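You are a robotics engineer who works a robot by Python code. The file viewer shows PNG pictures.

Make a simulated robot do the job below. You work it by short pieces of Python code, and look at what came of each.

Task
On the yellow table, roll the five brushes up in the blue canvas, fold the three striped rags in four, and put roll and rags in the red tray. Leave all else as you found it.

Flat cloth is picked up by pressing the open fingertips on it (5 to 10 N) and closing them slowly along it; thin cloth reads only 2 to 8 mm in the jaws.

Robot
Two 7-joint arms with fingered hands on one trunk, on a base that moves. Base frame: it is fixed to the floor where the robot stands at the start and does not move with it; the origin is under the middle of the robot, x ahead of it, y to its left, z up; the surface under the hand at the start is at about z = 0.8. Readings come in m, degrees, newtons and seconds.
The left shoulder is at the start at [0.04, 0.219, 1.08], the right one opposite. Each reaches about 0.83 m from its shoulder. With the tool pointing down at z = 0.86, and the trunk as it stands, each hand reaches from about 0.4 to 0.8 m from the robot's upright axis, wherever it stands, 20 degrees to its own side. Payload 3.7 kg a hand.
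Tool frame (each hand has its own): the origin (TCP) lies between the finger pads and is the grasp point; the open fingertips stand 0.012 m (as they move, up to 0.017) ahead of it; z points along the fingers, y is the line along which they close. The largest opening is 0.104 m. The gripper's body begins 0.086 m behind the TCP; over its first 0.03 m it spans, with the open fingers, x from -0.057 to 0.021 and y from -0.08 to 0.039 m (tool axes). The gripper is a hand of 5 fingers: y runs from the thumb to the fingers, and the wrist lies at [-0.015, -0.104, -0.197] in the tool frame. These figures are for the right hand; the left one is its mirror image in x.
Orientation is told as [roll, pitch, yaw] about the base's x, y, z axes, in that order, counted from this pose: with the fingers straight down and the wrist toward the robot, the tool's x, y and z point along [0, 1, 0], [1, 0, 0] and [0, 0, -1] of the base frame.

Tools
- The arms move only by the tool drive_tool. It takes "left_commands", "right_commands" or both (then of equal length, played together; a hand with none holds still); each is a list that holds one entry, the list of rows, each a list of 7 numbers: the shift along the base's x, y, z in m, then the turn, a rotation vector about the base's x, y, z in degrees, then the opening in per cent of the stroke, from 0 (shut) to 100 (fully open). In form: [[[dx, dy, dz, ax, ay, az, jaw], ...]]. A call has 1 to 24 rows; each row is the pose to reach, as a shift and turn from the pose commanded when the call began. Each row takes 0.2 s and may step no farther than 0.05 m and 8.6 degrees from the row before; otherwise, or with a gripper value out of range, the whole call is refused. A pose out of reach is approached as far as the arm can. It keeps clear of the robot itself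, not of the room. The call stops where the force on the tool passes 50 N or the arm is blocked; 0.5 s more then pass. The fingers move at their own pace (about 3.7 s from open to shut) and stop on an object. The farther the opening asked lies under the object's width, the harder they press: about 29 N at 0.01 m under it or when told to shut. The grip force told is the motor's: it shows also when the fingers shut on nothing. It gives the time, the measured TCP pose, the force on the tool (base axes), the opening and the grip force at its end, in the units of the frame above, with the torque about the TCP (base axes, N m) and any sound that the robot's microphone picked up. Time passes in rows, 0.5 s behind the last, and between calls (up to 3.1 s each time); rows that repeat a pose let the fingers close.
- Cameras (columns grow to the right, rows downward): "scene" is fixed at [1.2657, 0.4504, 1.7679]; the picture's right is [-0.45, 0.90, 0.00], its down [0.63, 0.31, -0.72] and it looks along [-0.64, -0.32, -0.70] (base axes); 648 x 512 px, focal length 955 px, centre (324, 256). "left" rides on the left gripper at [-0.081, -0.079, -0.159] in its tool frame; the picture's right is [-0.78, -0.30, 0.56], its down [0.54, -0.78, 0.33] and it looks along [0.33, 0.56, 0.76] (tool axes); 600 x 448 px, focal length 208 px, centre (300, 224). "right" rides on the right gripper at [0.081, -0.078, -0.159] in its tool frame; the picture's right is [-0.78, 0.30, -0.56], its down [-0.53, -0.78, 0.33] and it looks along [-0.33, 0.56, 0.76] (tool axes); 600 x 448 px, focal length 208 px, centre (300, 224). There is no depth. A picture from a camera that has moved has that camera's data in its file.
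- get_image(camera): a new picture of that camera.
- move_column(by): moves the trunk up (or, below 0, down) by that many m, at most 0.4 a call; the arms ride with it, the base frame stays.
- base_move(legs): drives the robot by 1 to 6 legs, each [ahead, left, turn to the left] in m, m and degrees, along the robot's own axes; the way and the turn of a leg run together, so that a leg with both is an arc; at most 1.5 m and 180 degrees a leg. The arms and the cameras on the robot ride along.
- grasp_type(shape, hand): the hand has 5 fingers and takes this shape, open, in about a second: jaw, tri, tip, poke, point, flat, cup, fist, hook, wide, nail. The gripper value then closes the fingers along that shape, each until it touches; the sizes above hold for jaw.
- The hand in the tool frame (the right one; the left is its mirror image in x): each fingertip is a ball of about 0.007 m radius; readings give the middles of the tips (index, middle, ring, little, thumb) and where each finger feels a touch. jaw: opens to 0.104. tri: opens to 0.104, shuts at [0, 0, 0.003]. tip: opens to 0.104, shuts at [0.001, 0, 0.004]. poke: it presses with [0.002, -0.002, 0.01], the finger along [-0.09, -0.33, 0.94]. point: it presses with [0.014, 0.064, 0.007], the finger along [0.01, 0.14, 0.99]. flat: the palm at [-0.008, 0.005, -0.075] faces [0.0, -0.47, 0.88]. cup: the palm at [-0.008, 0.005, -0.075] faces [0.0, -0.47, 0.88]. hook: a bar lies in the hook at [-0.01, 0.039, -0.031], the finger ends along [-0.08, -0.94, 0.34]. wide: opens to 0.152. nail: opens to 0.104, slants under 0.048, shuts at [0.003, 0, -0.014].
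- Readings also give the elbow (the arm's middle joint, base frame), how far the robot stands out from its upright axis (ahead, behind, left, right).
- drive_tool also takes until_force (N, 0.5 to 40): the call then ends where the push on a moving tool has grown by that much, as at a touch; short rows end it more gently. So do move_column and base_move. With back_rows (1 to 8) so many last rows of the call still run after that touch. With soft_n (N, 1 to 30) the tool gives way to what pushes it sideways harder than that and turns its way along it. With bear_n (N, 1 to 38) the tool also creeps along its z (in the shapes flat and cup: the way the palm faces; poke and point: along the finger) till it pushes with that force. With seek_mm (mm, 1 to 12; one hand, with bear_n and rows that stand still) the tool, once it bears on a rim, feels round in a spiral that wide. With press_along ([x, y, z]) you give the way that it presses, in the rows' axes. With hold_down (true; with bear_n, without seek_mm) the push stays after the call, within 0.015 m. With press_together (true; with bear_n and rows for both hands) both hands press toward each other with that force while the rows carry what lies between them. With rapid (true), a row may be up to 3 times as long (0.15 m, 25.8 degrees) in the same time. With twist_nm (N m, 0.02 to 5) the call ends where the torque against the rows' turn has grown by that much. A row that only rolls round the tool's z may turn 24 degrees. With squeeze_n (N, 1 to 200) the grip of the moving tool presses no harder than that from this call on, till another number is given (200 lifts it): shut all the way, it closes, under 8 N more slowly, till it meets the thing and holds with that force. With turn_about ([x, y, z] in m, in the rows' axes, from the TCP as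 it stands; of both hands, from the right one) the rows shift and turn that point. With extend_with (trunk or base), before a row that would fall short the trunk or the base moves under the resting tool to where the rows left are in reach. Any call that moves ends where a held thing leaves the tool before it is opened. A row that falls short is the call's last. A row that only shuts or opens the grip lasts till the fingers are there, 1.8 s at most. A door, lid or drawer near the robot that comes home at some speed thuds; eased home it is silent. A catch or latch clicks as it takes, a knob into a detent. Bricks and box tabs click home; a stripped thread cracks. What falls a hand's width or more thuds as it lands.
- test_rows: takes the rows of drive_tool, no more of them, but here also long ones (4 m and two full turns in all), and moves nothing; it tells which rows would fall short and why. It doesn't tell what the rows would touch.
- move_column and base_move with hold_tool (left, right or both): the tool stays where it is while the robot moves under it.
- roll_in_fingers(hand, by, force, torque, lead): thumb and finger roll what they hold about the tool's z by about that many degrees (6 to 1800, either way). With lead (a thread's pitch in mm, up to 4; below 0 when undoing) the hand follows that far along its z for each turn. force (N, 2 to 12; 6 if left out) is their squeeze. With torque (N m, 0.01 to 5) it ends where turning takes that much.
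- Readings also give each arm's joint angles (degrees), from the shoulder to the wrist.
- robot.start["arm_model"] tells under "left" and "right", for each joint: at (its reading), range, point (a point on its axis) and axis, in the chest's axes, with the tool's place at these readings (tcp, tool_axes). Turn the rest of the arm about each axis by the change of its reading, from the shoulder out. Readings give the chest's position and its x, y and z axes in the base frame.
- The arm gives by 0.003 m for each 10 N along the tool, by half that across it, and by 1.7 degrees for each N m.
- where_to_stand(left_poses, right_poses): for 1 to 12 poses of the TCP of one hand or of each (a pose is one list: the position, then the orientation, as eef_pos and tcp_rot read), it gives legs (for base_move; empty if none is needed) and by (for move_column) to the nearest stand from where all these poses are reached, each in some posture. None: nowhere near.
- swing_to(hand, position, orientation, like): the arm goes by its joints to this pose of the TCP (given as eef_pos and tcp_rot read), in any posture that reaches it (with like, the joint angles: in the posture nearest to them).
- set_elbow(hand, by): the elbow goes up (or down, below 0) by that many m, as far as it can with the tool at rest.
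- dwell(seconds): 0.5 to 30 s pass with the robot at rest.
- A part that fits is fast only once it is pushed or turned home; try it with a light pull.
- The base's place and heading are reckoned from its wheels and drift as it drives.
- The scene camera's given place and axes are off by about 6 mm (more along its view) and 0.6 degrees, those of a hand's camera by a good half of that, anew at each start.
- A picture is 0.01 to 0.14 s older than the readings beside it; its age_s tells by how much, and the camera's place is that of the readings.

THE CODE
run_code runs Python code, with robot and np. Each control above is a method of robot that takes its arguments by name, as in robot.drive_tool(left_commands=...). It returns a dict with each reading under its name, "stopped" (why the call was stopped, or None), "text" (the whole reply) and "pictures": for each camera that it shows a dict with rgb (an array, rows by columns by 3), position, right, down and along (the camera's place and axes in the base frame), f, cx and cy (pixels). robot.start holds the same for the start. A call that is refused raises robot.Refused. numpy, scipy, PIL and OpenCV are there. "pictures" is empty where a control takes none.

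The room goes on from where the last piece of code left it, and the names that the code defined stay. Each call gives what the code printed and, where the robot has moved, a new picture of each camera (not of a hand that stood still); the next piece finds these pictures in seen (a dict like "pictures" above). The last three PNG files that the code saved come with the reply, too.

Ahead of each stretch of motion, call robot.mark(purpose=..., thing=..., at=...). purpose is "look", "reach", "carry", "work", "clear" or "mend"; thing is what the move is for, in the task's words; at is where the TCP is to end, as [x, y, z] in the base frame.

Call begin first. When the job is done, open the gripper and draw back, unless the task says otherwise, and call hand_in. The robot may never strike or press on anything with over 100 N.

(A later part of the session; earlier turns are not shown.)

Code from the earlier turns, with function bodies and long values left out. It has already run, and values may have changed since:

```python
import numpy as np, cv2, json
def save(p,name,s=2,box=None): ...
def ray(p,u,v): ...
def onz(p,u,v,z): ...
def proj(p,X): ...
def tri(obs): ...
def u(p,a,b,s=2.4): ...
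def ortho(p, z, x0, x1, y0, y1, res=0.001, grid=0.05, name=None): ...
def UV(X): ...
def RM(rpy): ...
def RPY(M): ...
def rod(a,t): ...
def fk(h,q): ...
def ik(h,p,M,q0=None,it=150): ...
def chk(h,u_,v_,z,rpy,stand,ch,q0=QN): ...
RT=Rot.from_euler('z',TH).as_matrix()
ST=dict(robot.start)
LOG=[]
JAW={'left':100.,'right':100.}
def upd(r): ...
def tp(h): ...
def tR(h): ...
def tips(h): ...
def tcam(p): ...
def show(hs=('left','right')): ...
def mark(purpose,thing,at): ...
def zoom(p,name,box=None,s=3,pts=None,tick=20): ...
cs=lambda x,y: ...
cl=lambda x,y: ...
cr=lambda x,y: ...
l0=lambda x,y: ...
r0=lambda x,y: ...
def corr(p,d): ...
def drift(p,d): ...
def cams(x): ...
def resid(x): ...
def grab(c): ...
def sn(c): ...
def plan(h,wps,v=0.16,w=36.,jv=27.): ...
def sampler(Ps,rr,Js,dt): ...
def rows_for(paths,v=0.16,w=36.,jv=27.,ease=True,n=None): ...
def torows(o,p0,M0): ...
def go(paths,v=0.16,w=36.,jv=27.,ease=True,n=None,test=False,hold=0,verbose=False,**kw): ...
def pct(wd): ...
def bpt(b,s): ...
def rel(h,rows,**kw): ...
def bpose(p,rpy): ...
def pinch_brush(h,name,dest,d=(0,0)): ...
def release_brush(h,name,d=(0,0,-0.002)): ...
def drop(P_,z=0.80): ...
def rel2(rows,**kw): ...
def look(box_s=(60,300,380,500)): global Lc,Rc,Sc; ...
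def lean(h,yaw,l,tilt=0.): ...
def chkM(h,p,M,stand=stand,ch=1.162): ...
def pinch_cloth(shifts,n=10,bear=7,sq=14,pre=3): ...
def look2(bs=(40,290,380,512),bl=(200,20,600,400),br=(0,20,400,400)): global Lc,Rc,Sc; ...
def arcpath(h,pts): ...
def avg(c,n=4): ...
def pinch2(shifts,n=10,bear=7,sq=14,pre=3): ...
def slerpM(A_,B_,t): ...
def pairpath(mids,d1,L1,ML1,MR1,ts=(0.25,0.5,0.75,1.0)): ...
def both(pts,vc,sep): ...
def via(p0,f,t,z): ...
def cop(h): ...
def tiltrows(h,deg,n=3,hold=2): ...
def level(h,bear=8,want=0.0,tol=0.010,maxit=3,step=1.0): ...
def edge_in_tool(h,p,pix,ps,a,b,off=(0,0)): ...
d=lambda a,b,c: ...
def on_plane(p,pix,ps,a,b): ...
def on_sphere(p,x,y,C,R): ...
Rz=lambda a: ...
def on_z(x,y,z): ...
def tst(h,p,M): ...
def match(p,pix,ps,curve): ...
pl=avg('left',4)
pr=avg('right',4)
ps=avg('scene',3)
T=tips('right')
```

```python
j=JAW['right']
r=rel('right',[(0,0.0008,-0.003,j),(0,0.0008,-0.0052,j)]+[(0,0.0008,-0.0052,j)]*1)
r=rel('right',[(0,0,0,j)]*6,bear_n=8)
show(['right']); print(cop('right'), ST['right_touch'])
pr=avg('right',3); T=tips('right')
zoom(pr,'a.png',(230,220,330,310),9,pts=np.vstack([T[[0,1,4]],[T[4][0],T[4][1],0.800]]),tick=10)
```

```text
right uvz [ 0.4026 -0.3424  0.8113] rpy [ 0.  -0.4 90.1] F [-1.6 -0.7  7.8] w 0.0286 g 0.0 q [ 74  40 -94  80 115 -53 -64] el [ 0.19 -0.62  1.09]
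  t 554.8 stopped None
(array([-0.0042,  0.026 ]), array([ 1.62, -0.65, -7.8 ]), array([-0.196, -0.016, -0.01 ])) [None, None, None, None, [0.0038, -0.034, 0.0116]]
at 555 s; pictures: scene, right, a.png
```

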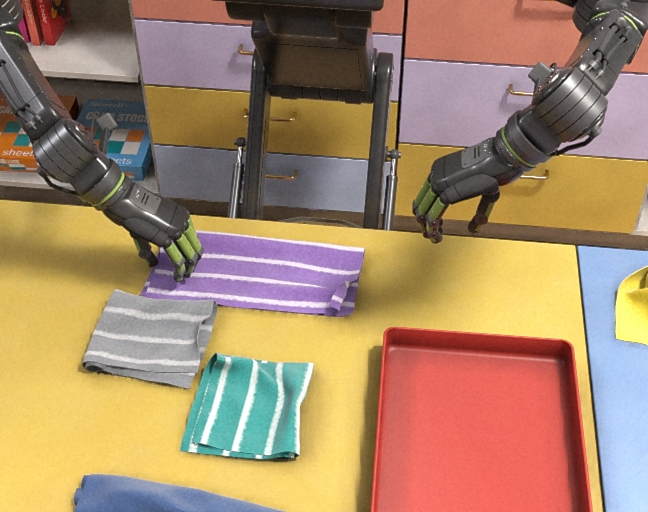

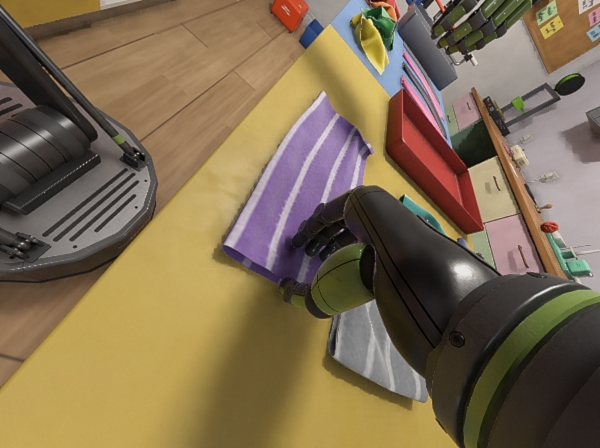

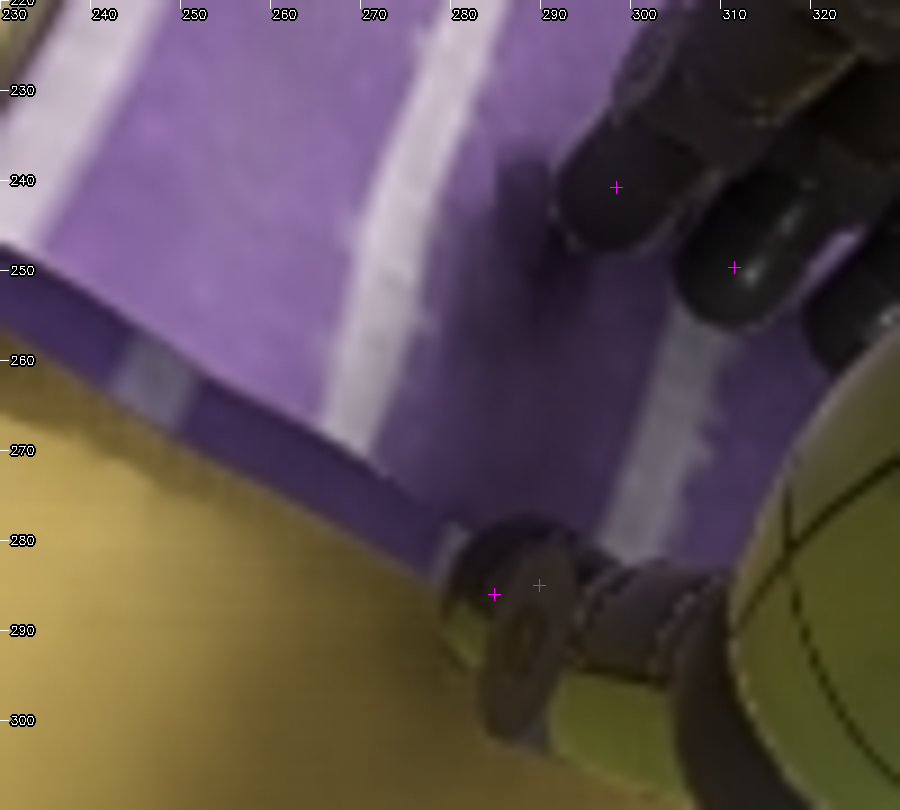

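```python
print(LOG[-1]); print(tips('right'))
```

```text
t: 554.8
left_eef_pos: [0.3859, 0.1983, 0.9505]
left_tcp_rot: [0.1, 0.0, -68.7]
left_contact_force: [-0.2, 0.2, 0.7]
left_mean force: [-0.22, 0.17, 0.53]
left_ft_torque: [0.02, -0.02, 0.0]
left_width: 0.0281
left_grip_force: 0.1
left_shape: jaw
left_fingertips: [[-0.0063, 0.0223, 0.0034], [0.0112, 0.0221, 0.004], [0.0276, 0.0229, -0.0004], [0.0423, 0.0241, -0.0121], [-0.0001, -0.0219, 0.0028]]
left_joint angles: [78.3, 51.3, -72.0, 72.2, 114.7, -82.3, -69.4]
left_elbow: [0.068, 0.2789, 1.122]
right_eef_pos: [0.4931, -0.1901, 0.8113]
right_tcp_rot: [0.0, -0.4, 109.4]
right_contact_force: [-1.3, -1.2, 7.8]
right_mean force: [-0.93, -0.97, 6.61]
right_ft_torque: [0.19, 0.05, 0.01]
right_width: 0.0286
right_grip_force: 0.0
right_shape: jaw
right_fingertips: [[0.0064, 0.0209, 0.0043], [-0.0109, 0.0206, 0.0042], [-0.0268, 0.0223, -0.0006], [-0.0428, 0.0246, -0.0122], [-0.0001, -0.0229, 0.0025]]
right_joint angles: [74.3, 40.2, -93.5, 80.4, 114.7, -53.0, -64.1]
right_elbow: [0.388, -0.523, 1.089]
right joints allow a turn about the tool's z of: [30.0, -120.0]
trunk travel left (down, up): [-0.396, 0.075]
robot x, y, heading: [-0.0161, -0.2299, 19.2]
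stands out: [0.58, 0.35, 0.52, 0.47]
chest position: [-0.015, -0.2313, 1.1589]
chest axes: [[0.9433, 0.3318, -0.0017], [-0.3318, 0.9433, -0.0006], [0.0014, 0.0011, 1.0]]
[[ 0.39612094 -0.3214749   0.80714601]
 [ 0.41342144 -0.3217454   0.80724392]
 [ 0.42931851 -0.3200512   0.81205567]
 [ 0.44531461 -0.31780432  0.82367144]
 [ 0.4026974  -0.36527499  0.80864019]]
at 555 s; pictures: none, as the robot has not moved
```

```python
r=upd(robot.drive_tool(right_commands=[tiltrows('right',-3.5,3,3)],bear_n=8));LOG.append(r['text'])
show(['right']); print(cop('right'), [l for l in r['text'].split('\n') if 'touch' in l]); print(tips('right'))
pr=avg('right',3); T=tips('right')
zoom(pr,'a.png',(230,220,330,310),9,pts=np.vstack([T[[0,1,4]],[T[4][0],T[4][1],0.800]]),tick=10)
```

```text
right uvz [ 0.4031 -0.3431  0.8127] rpy [-0.5 -3.1 89.6] F [-1.  -0.7 10.2] w 0.0273 g 0.0 q [ 73  41 -92  80 116 -52 -66] el [ 0.19 -0.63  1.08]
  t 556.5 stopped None
(array([-0.    , -0.0243]), array([  0.9 ,  -0.17, -10.23]), array([0.25 , 0.009, 0.038])) ['right_touch: [-, -, -, -, [0.0038, -0.0258, 0.0116]]']
[[ 0.39814914 -0.32074287  0.80925761]
 [ 0.41454008 -0.32100816  0.8101939 ]
 [ 0.4300011  -0.32106179  0.81473859]
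 [ 0.44591047 -0.31951103  0.82658497]
 [ 0.40303795 -0.36493207  0.80721219]]
at 557 s; pictures: scene, a.png
```

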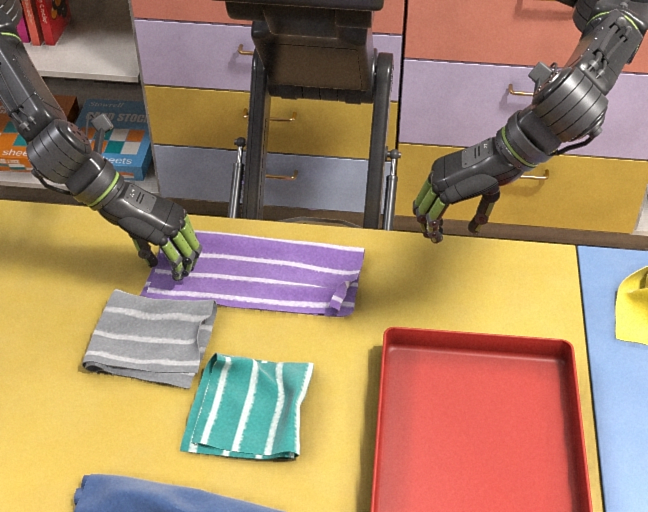

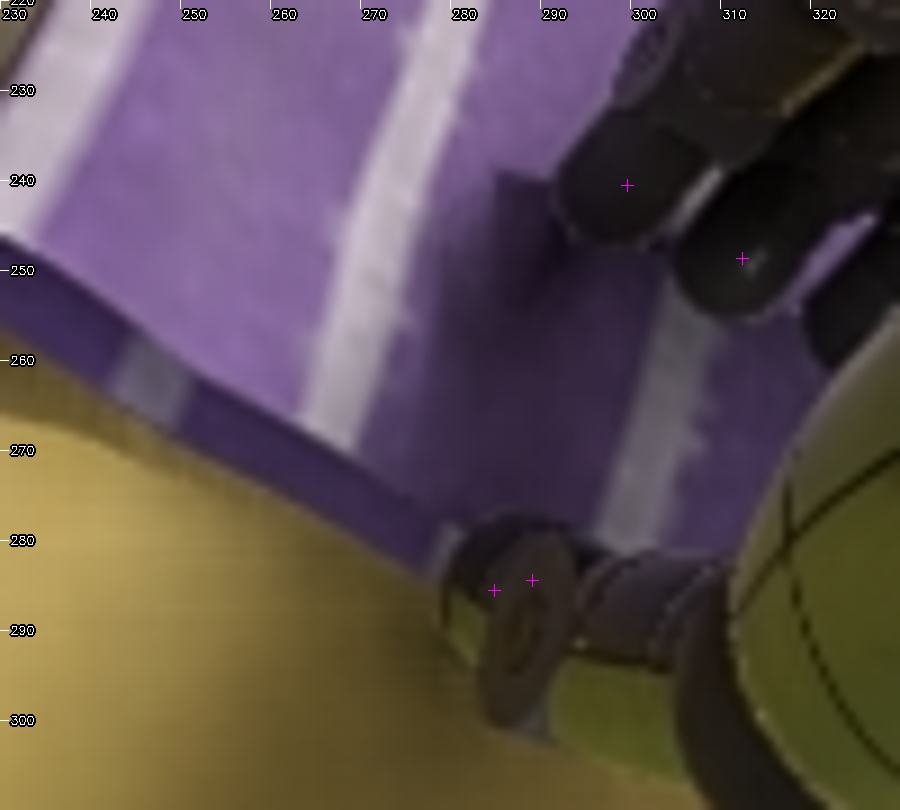

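```python
rows=tiltrows('right',1.6,2,3)
sh=RT@d(0,0.0012,0)
for k,q in enumerate(rows): q[0],q[1]=float(sh[0]*min(1,(k+1)/2)),float(sh[1]*min(1,(k+1)/2))
r=upd(robot.drive_tool(right_commands=[rows],bear_n=8));LOG.append(r['text'])
show(['right']); print(cop('right'), [l for l in r['text'].split('\n') if 'touch' in l]); print(tips('right'))
pr=avg('right',3); T=tips('right')
zoom(pr,'a.png',(230,220,330,310),9,pts=np.vstack([T[[0,1,4]],[T[4][0],T[4][1],0.800]]),tick=10)
```

```text
right uvz [ 0.4026 -0.3419  0.8115] rpy [-0.1 -1.8 89.9] F [-0.9 -1.   7.3] w 0.0302 g 0.1 q [ 73  41 -92  80 115 -53 -65] el [ 0.19 -0.62  1.09]
  t 557.7 stopped None
(array([-0.0028, -0.0197]), array([ 0.85, -0.74, -7.33]), array([ 0.152, -0.012,  0.039])) ['right_touch: [-, -, -, -, [0.0042, -0.0274, 0.0123]]']
[[ 0.39757519 -0.31964554  0.80758756]
 [ 0.41397352 -0.31980014  0.80841263]
 [ 0.42946608 -0.31966638  0.81284691]
 [ 0.44544916 -0.31776065  0.82454133]
 [ 0.40219433 -0.36457575  0.80758472]]
at 558 s; pictures: scene, a.png
```

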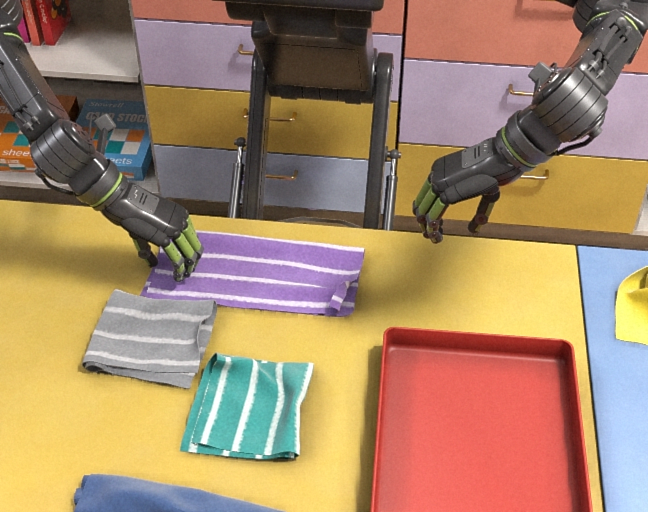

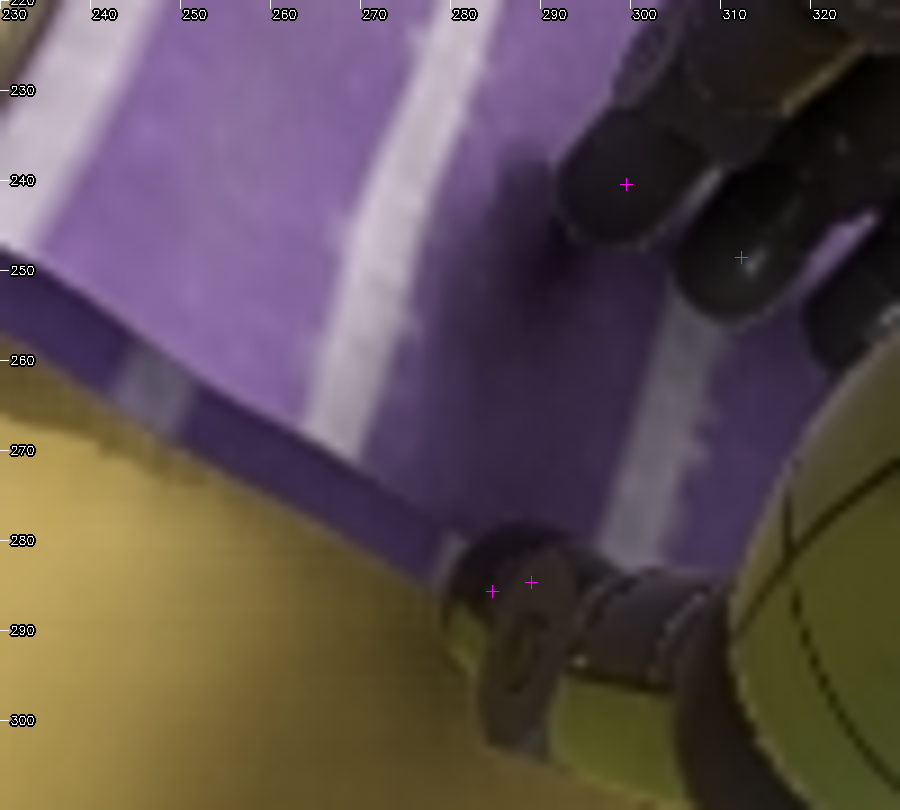

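```python
j=JAW['right']
r=rel('right',[(0,0.0005,0.0045,j),(0,0.0034,0.0045,j),(0,0.0034,0.002,j)])
r=rel('right',[(0,0,0,j)]*5,bear_n=8)
show(['right']); print(cop('right'), [l for l in r['text'].split('\n') if 'touch' in l]); print(tips('right'))
pr=avg('right',3); T=tips('right'); ps=avg('scene',3)
zoom(pr,'a.png',(230,220,330,310),9,pts=np.vstack([T[[0,1,4]],[T[4][0],T[4][1],0.800]]),tick=10)
zoom(ps,'c.png',(120,220,220,310),9,tick=10)
```

```text
right uvz [ 0.4026 -0.3395  0.8112] rpy [-0.2 -1.8 89.8] F [ 0.2 -2.1  7.1] w 0.0302 g 0.2 q [ 73  40 -92  80 115 -53 -65] el [ 0.19 -0.62  1.08]
  t 559.9 stopped None
(array([-0.0015, -0.0216]), array([-0.25, -1.87, -7.16]), array([ 0.174, -0.013, -0.011])) ['right_touch: [-, -, -, -, [0.0031, -0.0257, 0.0121]]']
[[ 0.39759416 -0.31729573  0.80727868]
 [ 0.41399073 -0.31747984  0.80813236]
 [ 0.42947574 -0.31737395  0.81259366]
 [ 0.4454418  -0.31549692  0.82431594]
 [ 0.4027299  -0.36245194  0.8077796 ]]
at 560 s; pictures: scene, a.png, c.png
```

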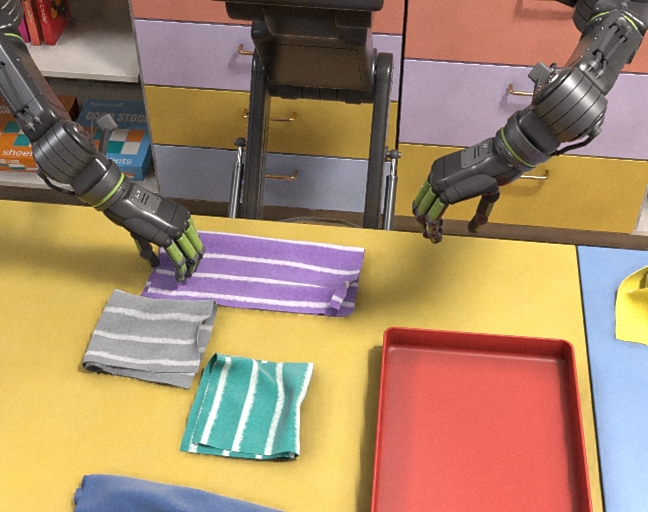

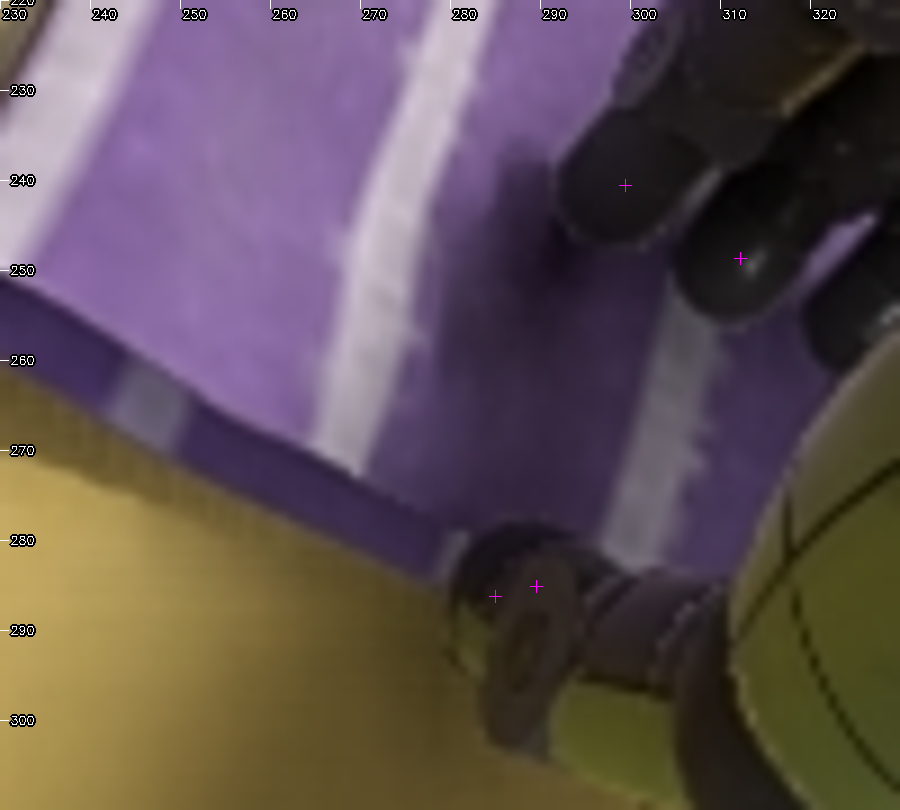

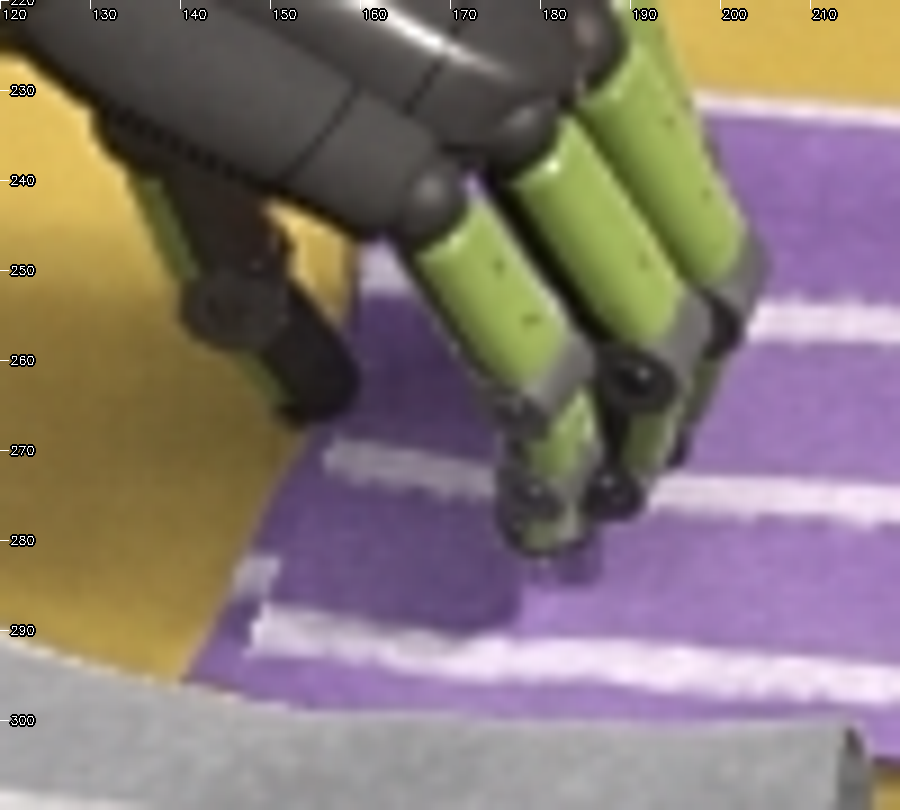

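```python
j=JAW['right']; j1=pct(0.018)
rows=tiltrows('right',0.6,2,5)
n=5
for k,q in enumerate(rows):
    f=min(1,(k+1)/n); sh=RT@d(0,0.006*f,0); q[0],q[1]=float(sh[0]),float(sh[1]); q[6]=float(j+(j1-j)*f)
mark('reach','purple rag: pinch both layers at right end',(0.402,-0.325,0.811))
r=upd(robot.drive_tool(right_commands=[rows],bear_n=8,squeeze_n=14));LOG.append(r['text']);JAW['right']=j1
show(['right']); print(cop('right'), [l for l in r['text'].split('\n') if 'touch' in l]); print(tips('right'))
pr=avg('right',3); T=tips('right'); ps=avg('scene',3)
zoom(pr,'a.png',(230,220,330,310),9,pts=np.vstack([T[[0,1,4]],[T[4][0],T[4][1],0.800]]),tick=10)
zoom(ps,'c.png',(120,220,220,310),9,tick=10)
```

```text
right uvz [ 0.4027 -0.3314  0.8099] rpy [-0.4 -1.5 89.8] F [-0.5  0.5  9.8] w 0.0138 g 1.0 q [ 73  40 -92  81 114 -52 -63] el [ 0.19 -0.62  1.08]
  t 561.8 stopped None
(array([-0.0024, -0.0015]), array([ 0.4 ,  0.74, -9.79]), array([ 0.007, -0.019,  0.019])) []
[[ 0.39674919 -0.32072669  0.80723667]
 [ 0.41365002 -0.31940234  0.80789107]
 [ 0.42921895 -0.32342105  0.81029697]
 [ 0.44654226 -0.32129965  0.82247944]
 [ 0.40306963 -0.34008793  0.80847549]]
at 562 s; pictures: scene, right, a.png, c.png
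```

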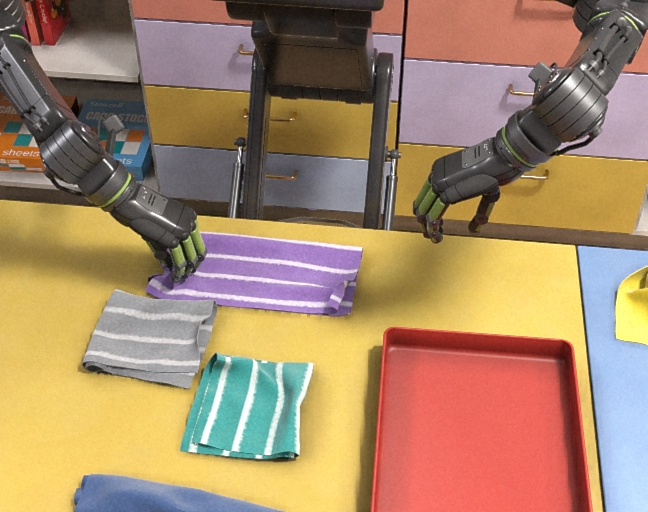

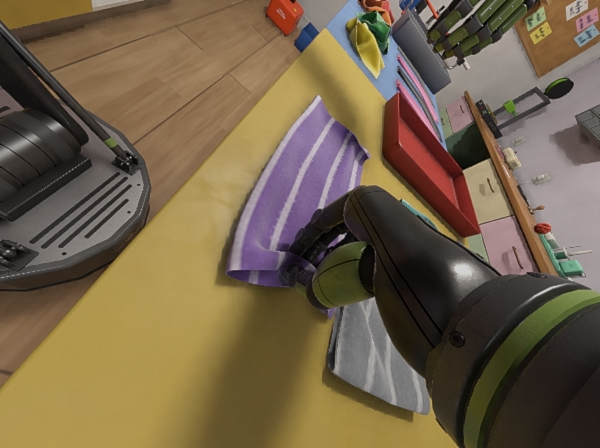

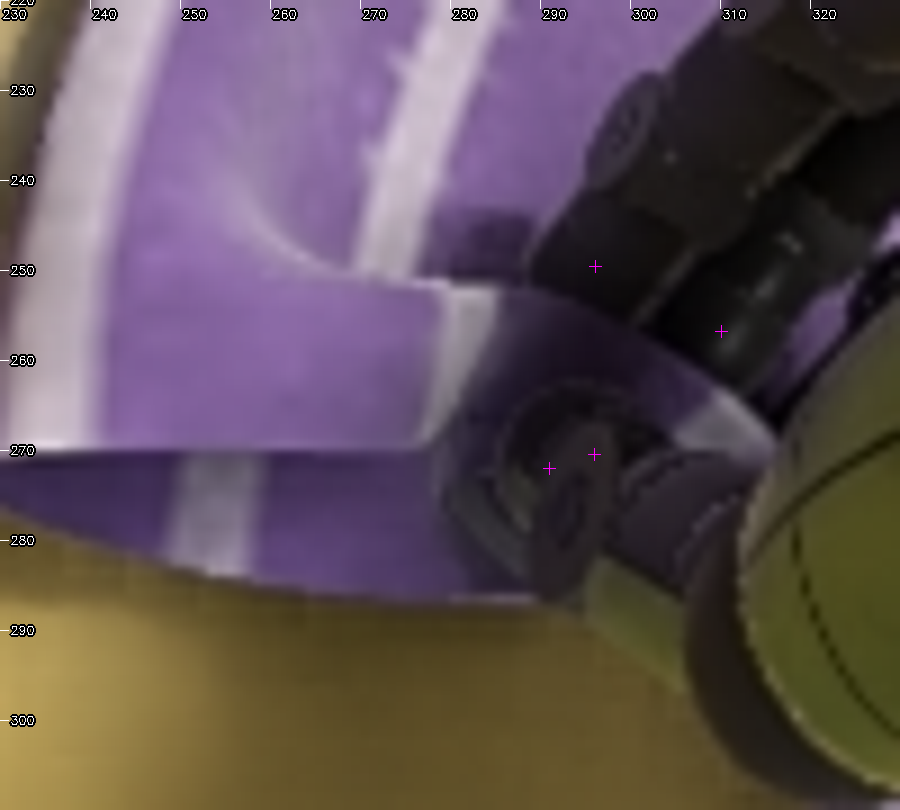

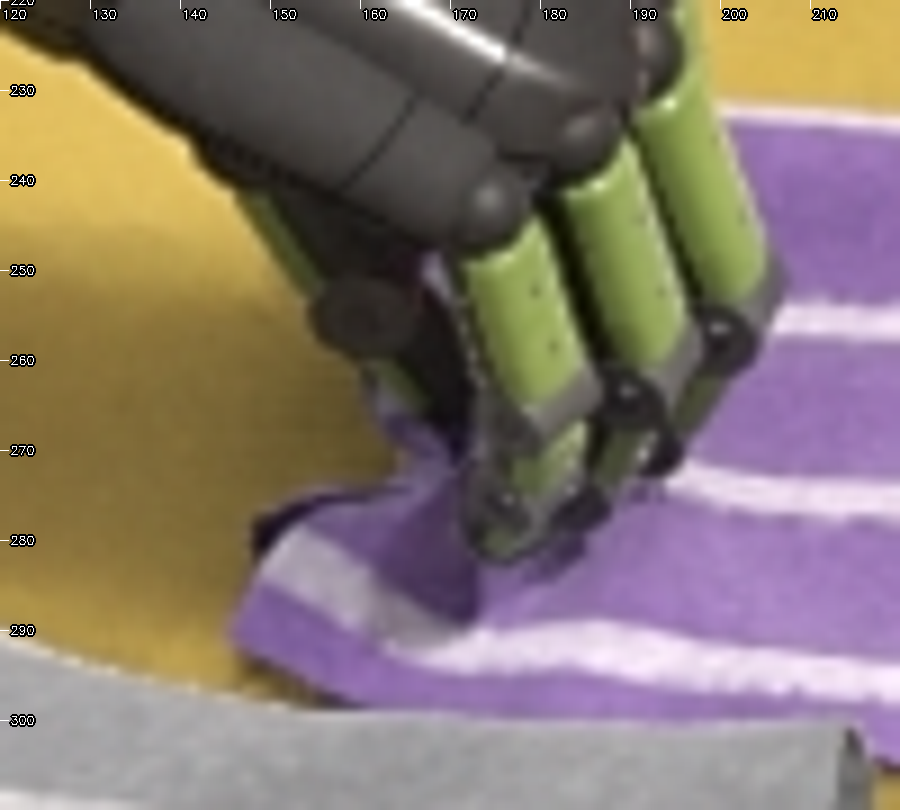

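```python
r=pinch2({'right':(0,0.003)},n=4,bear=8,sq=14,pre=0)
print(ST['right_width'])
r=rel('right',[(0,0.0003*k,0.003*k,0) for k in range(1,5)]+[(0,0.003,0.018,0),(0,0.005,0.026,0),(0,0.008,0.034,0),(0,0.008,0.034,0)])
show(['right'])
pr=avg('right',3); ps=avg('scene',3)
zoom(pr,'a.png',(200,190,380,350),5,tick=10)
zoom(ps,'c.png',(120,200,240,320),8,tick=10)
```

```text
right uvz [ 0.4026 -0.3297  0.8101] rpy [-0.3 -1.5 89.7] F [-0.9 -1.6  9.4] w 0.007 g 13.7 q [ 73  39 -92  81 114 -52 -63] el [ 0.19 -0.62  1.08]
  t 563.6 stopped None
right [[0.0072, 0.0084, 0.0031], [-0.0111, 0.0084, 0.002], [-0.0008, -0.0044, 0.001]]
0.007
right uvz [ 0.4024 -0.3221  0.8393] rpy [-0.3 -1.2 89.8] F [-0.2 -0.   0.1] w 0.0057 g 14.2 q [ 76  40 -92  84 113 -54 -58] el [ 0.2  -0.62  1.1 ]
  t 565.4 stopped None
at 565 s; pictures: scene, right, a.png, c.png
```

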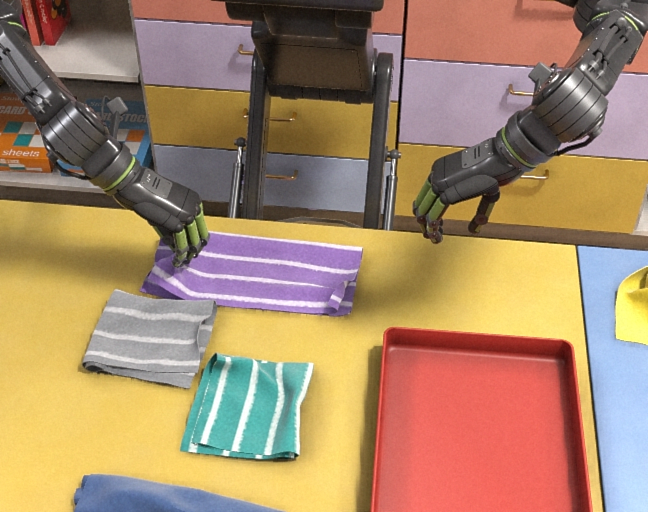

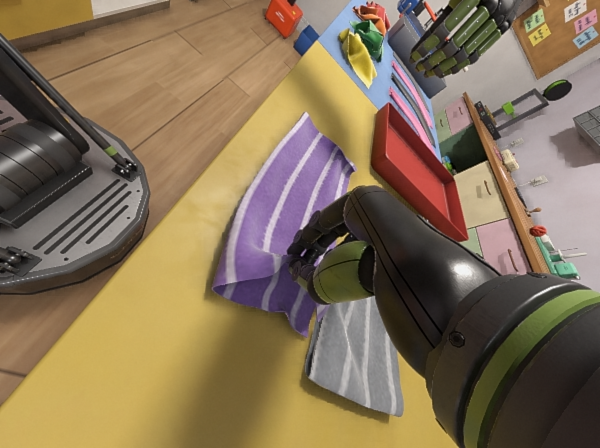

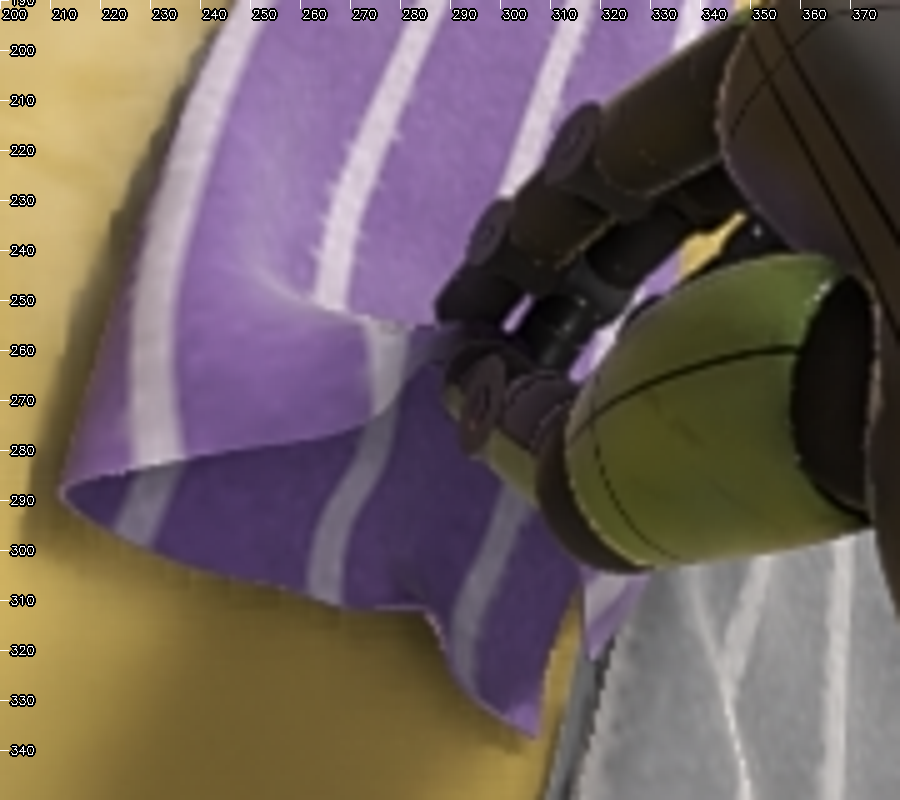

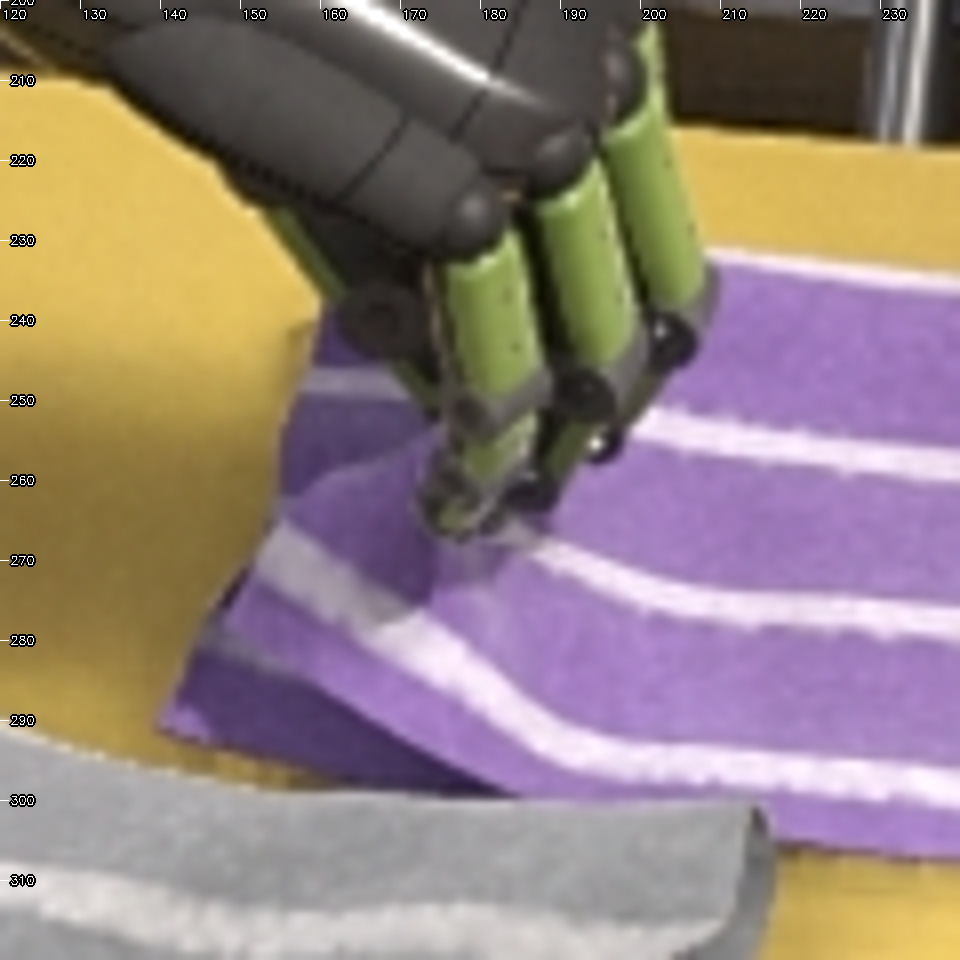

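```python
mark('mend','purple rag: re-pinch both layers',(0.402,-0.329,0.813))
M=lean('right',90,0,-2)
r=go({'right':[((0.402,-0.316,0.826),M,None),((0.402,-0.3135,0.8155),M,None),((0.402,-0.3205,0.8145),M,pct(0.020)),((0.402,-0.329,0.8145),M,pct(0.037))]},v=0.04,hold=2)
show(['right']); print(tips('right'))
pr=avg('right',3); T=tips('right'); ps=avg('scene',3)
zoom(pr,'a.png',(220,210,340,330),8,pts=np.vstack([T[[0,1,4]],[T[4][0],T[4][1],0.800]]),tick=10)
zoom(ps,'c.png',(120,200,240,320),8,tick=10)
ortho(pr,0.801,0.33,0.47,-0.40,-0.28,res=0.00015,grid=0.01,name='b.png')
```

```text
right uvz [ 0.4018 -0.329   0.8148] rpy [-0.1  1.7 90.3] F [-0.3  0.2  0.1] w 0.0381 g 0.0 q [ 76  38 -94  82 111 -53 -59] el [ 0.2  -0.61  1.09]
  t 568.1 stopped None
[[ 0.39571684 -0.3037604   0.81023769]
 [ 0.41291685 -0.3034903   0.80956207]
 [ 0.42840288 -0.30255148  0.814866  ]
 [ 0.44476901 -0.3000128   0.82672706]
 [ 0.40158329 -0.35506891  0.81307173]]
at 568 s; pictures: scene, right, a.png, c.png, b.png
```

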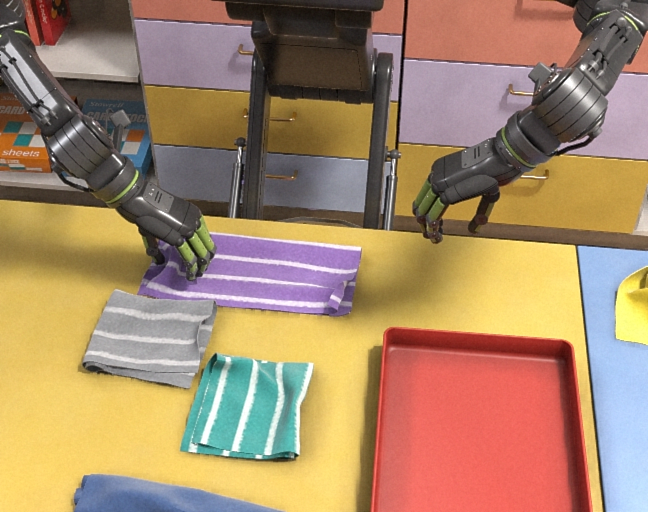

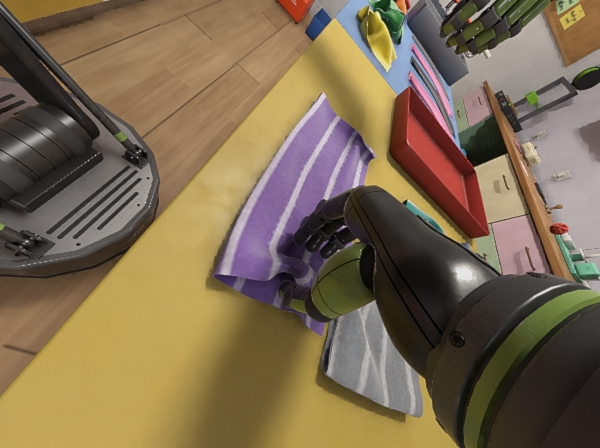

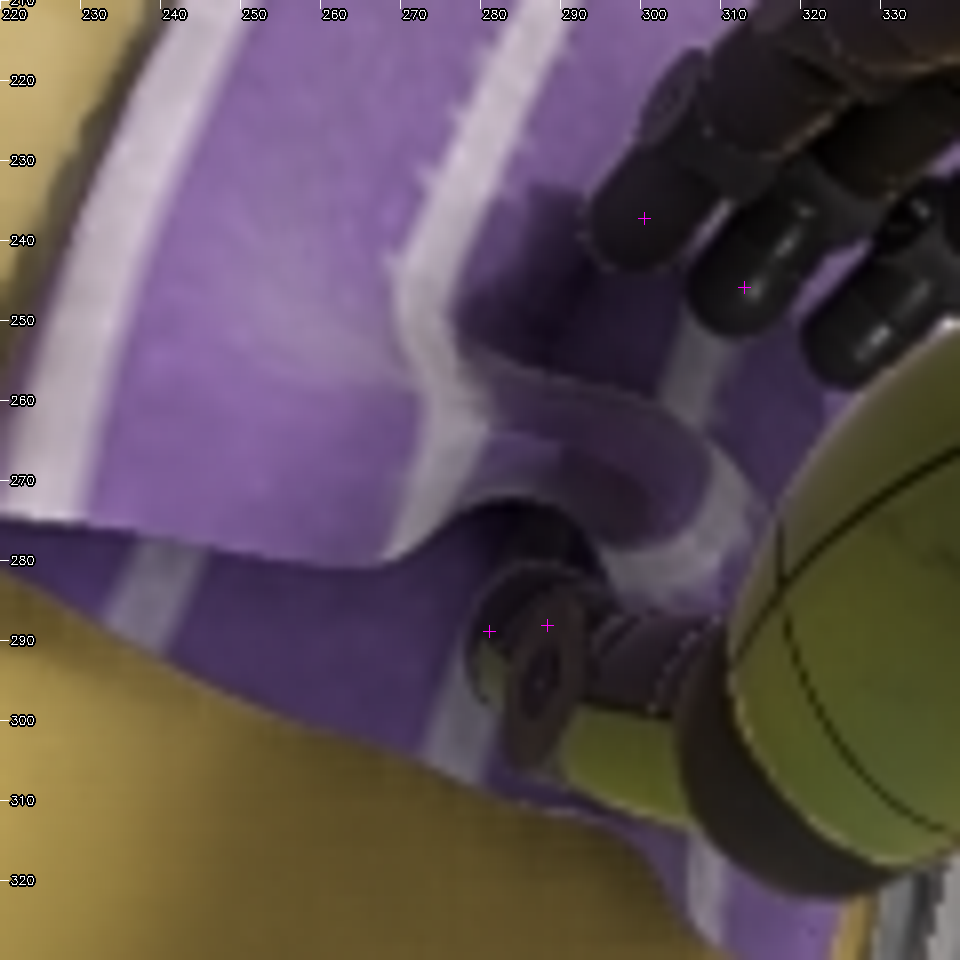

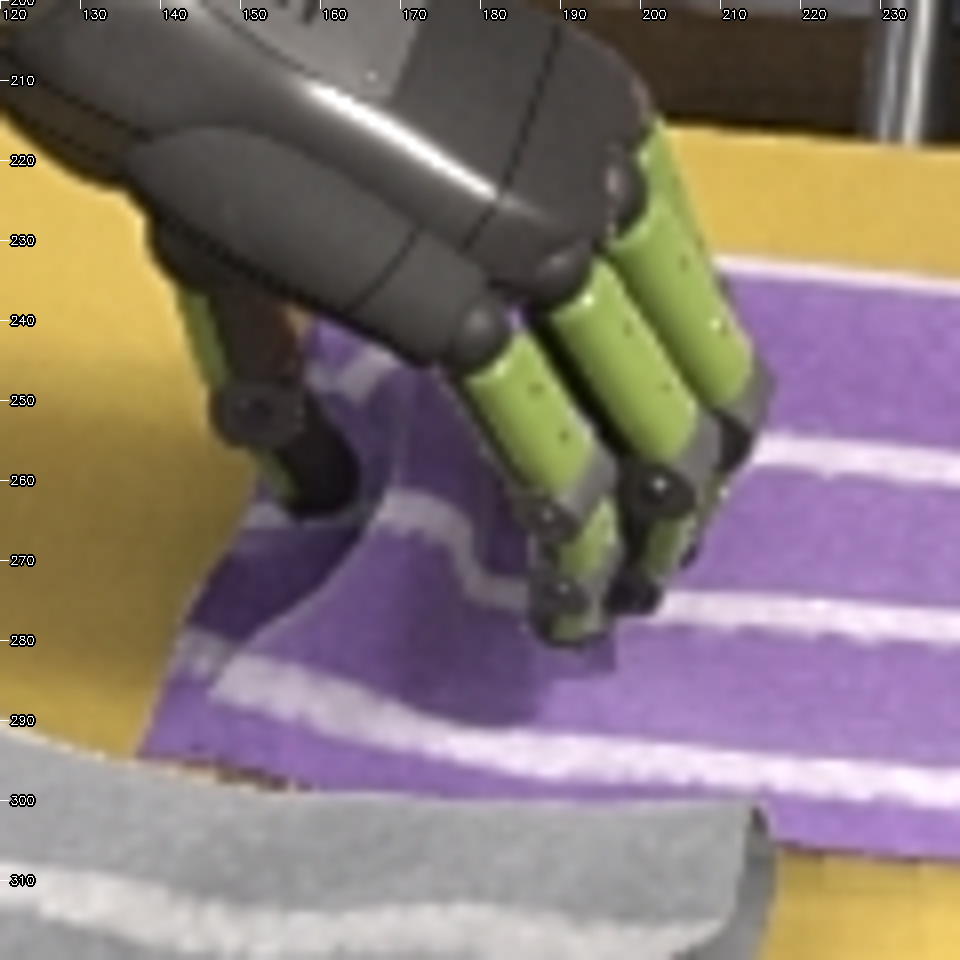

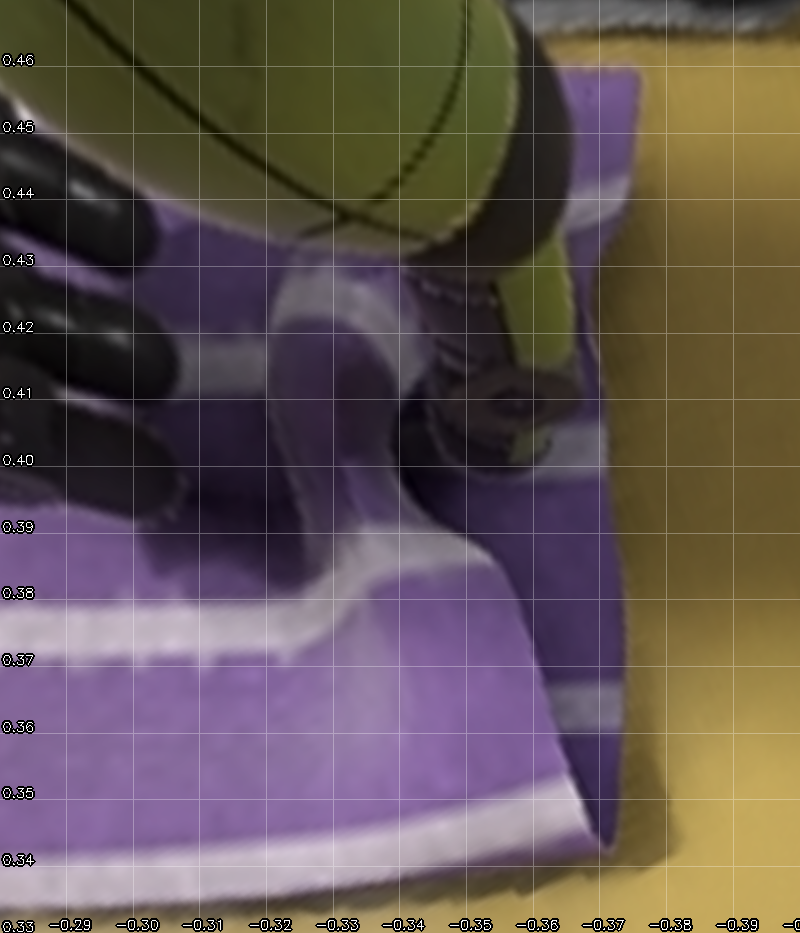

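```python
M=lean('right',90,0,0.9)
r=go({'right':[((0.402,-0.3305,0.8130),M,None)]},n=2)
j=JAW['right']
r=rel('right',[(0,0,0,j)]*5,bear_n=8)
show(['right']); c=cop('right'); print(c, [l for l in r['text'].split('\n') if 'touch' in l]); print(tips('right'))
pr=avg('right',3); T=tips('right')
zoom(pr,'a.png',(220,210,340,330),8,pts=np.vstack([T[[0,1,4]],[T[4][0],T[4][1],0.800]]),tick=10)
```

```text
right uvz [ 0.4027 -0.3298  0.8115] rpy [ 0.1 -0.4 89.7] F [-0.6 -0.8  8.5] w 0.0354 g 0.0 q [ 74  39 -93  81 113 -53 -62] el [ 0.2  -0.62  1.09]
  t 570.0 stopped None
(array([-0.0013, -0.0155]), array([ 0.59, -0.69, -8.5 ]), array([ 0.139, -0.005,  0.03 ])) []
[[ 0.39684197 -0.30438298  0.80788789]
 [ 0.41404156 -0.30426794  0.80715929]
 [ 0.42955405 -0.30368599  0.81243699]
 [ 0.44598513 -0.30175492  0.82432272]
 [ 0.40246332 -0.35771387  0.80780549]]
at 570 s; pictures: scene, right, a.png
```

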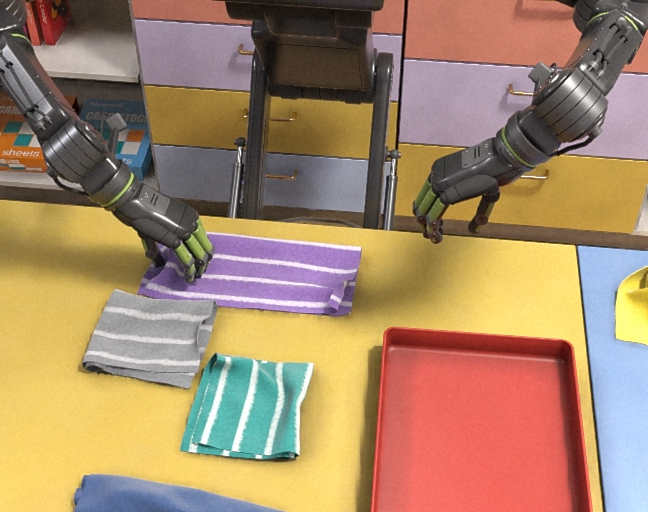

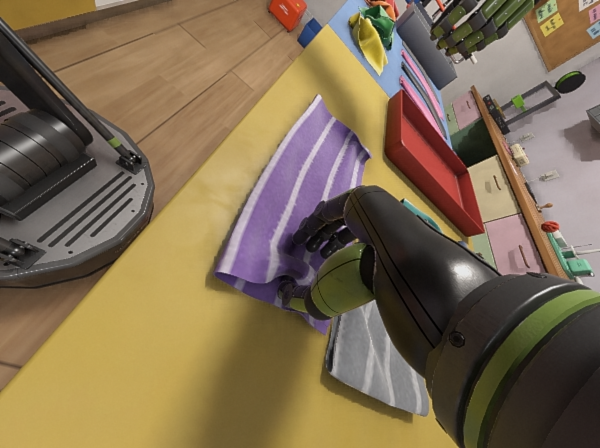

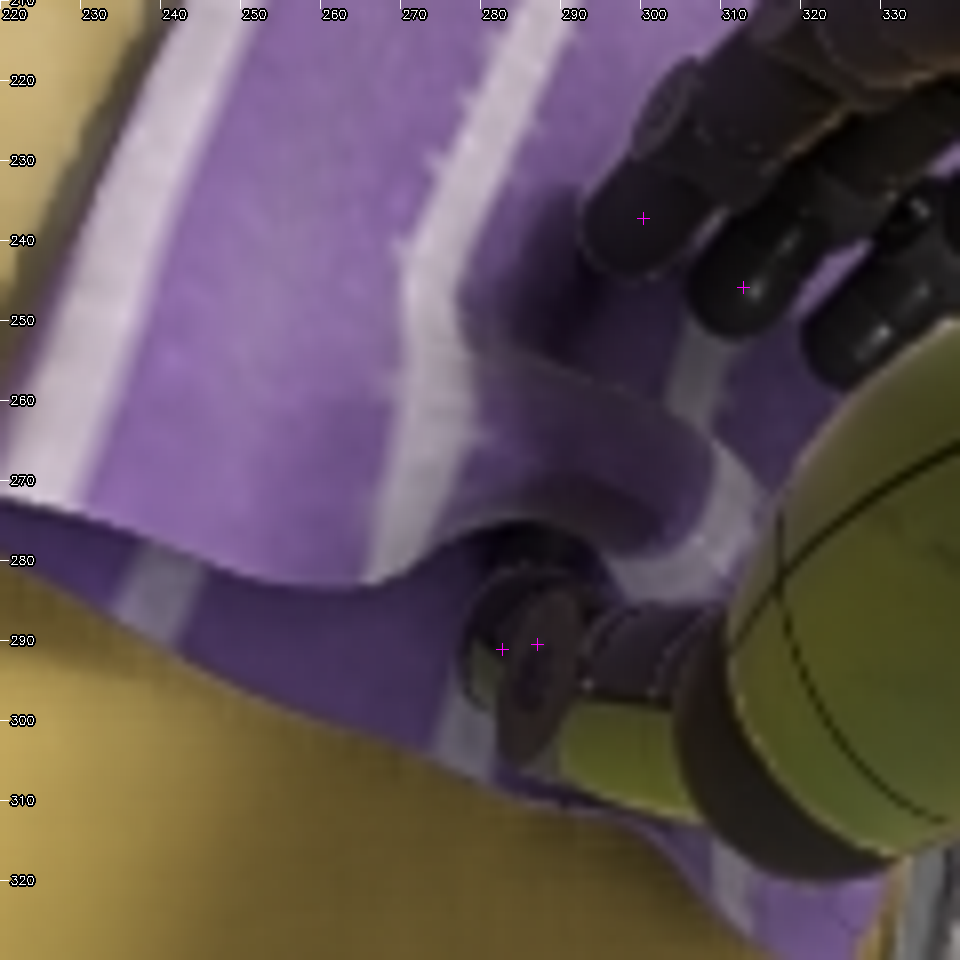

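```python
r=pinch2({'right':(0,0.018)},n=10,bear=8,sq=14,pre=1)
r=rel('right',[(0,0.0003*k,0.003*k,0) for k in range(1,5)]+[(0,0.002,0.018,0),(0,0.004,0.026,0),(0,0.006,0.034,0),(0,0.006,0.034,0)])
show(['right'])
pr=avg('right',3); ps=avg('scene',3)
zoom(pr,'a.png',(200,190,380,350),5,tick=10)
zoom(ps,'c.png',(120,200,240,320),8,tick=10)
```

```text
right uvz [ 0.4028 -0.3122  0.8098] rpy [ 0.1 -1.  89.7] F [ 0.1 -1.5  7.9] w 0.0108 g 14.4 q [ 73  37 -92  80 112 -52 -60] el [ 0.2  -0.61  1.08]
  t 572.9 stopped None
right [[0.0073, 0.0076, 0.0036], [-0.0111, 0.0116, 0.0018], [-0.0009, -0.0055, 0.0]]
right uvz [ 0.4013 -0.3064  0.8389] rpy [ 0.2 -0.7 89.7] F [-0.3  0.1  0. ] w 0.0081 g 14.3 q [ 76  38 -92  83 111 -54 -56] el [ 0.2  -0.61  1.1 ]
  t 574.8 stopped None
at 575 s; pictures: scene, right, a.png, c.png
```

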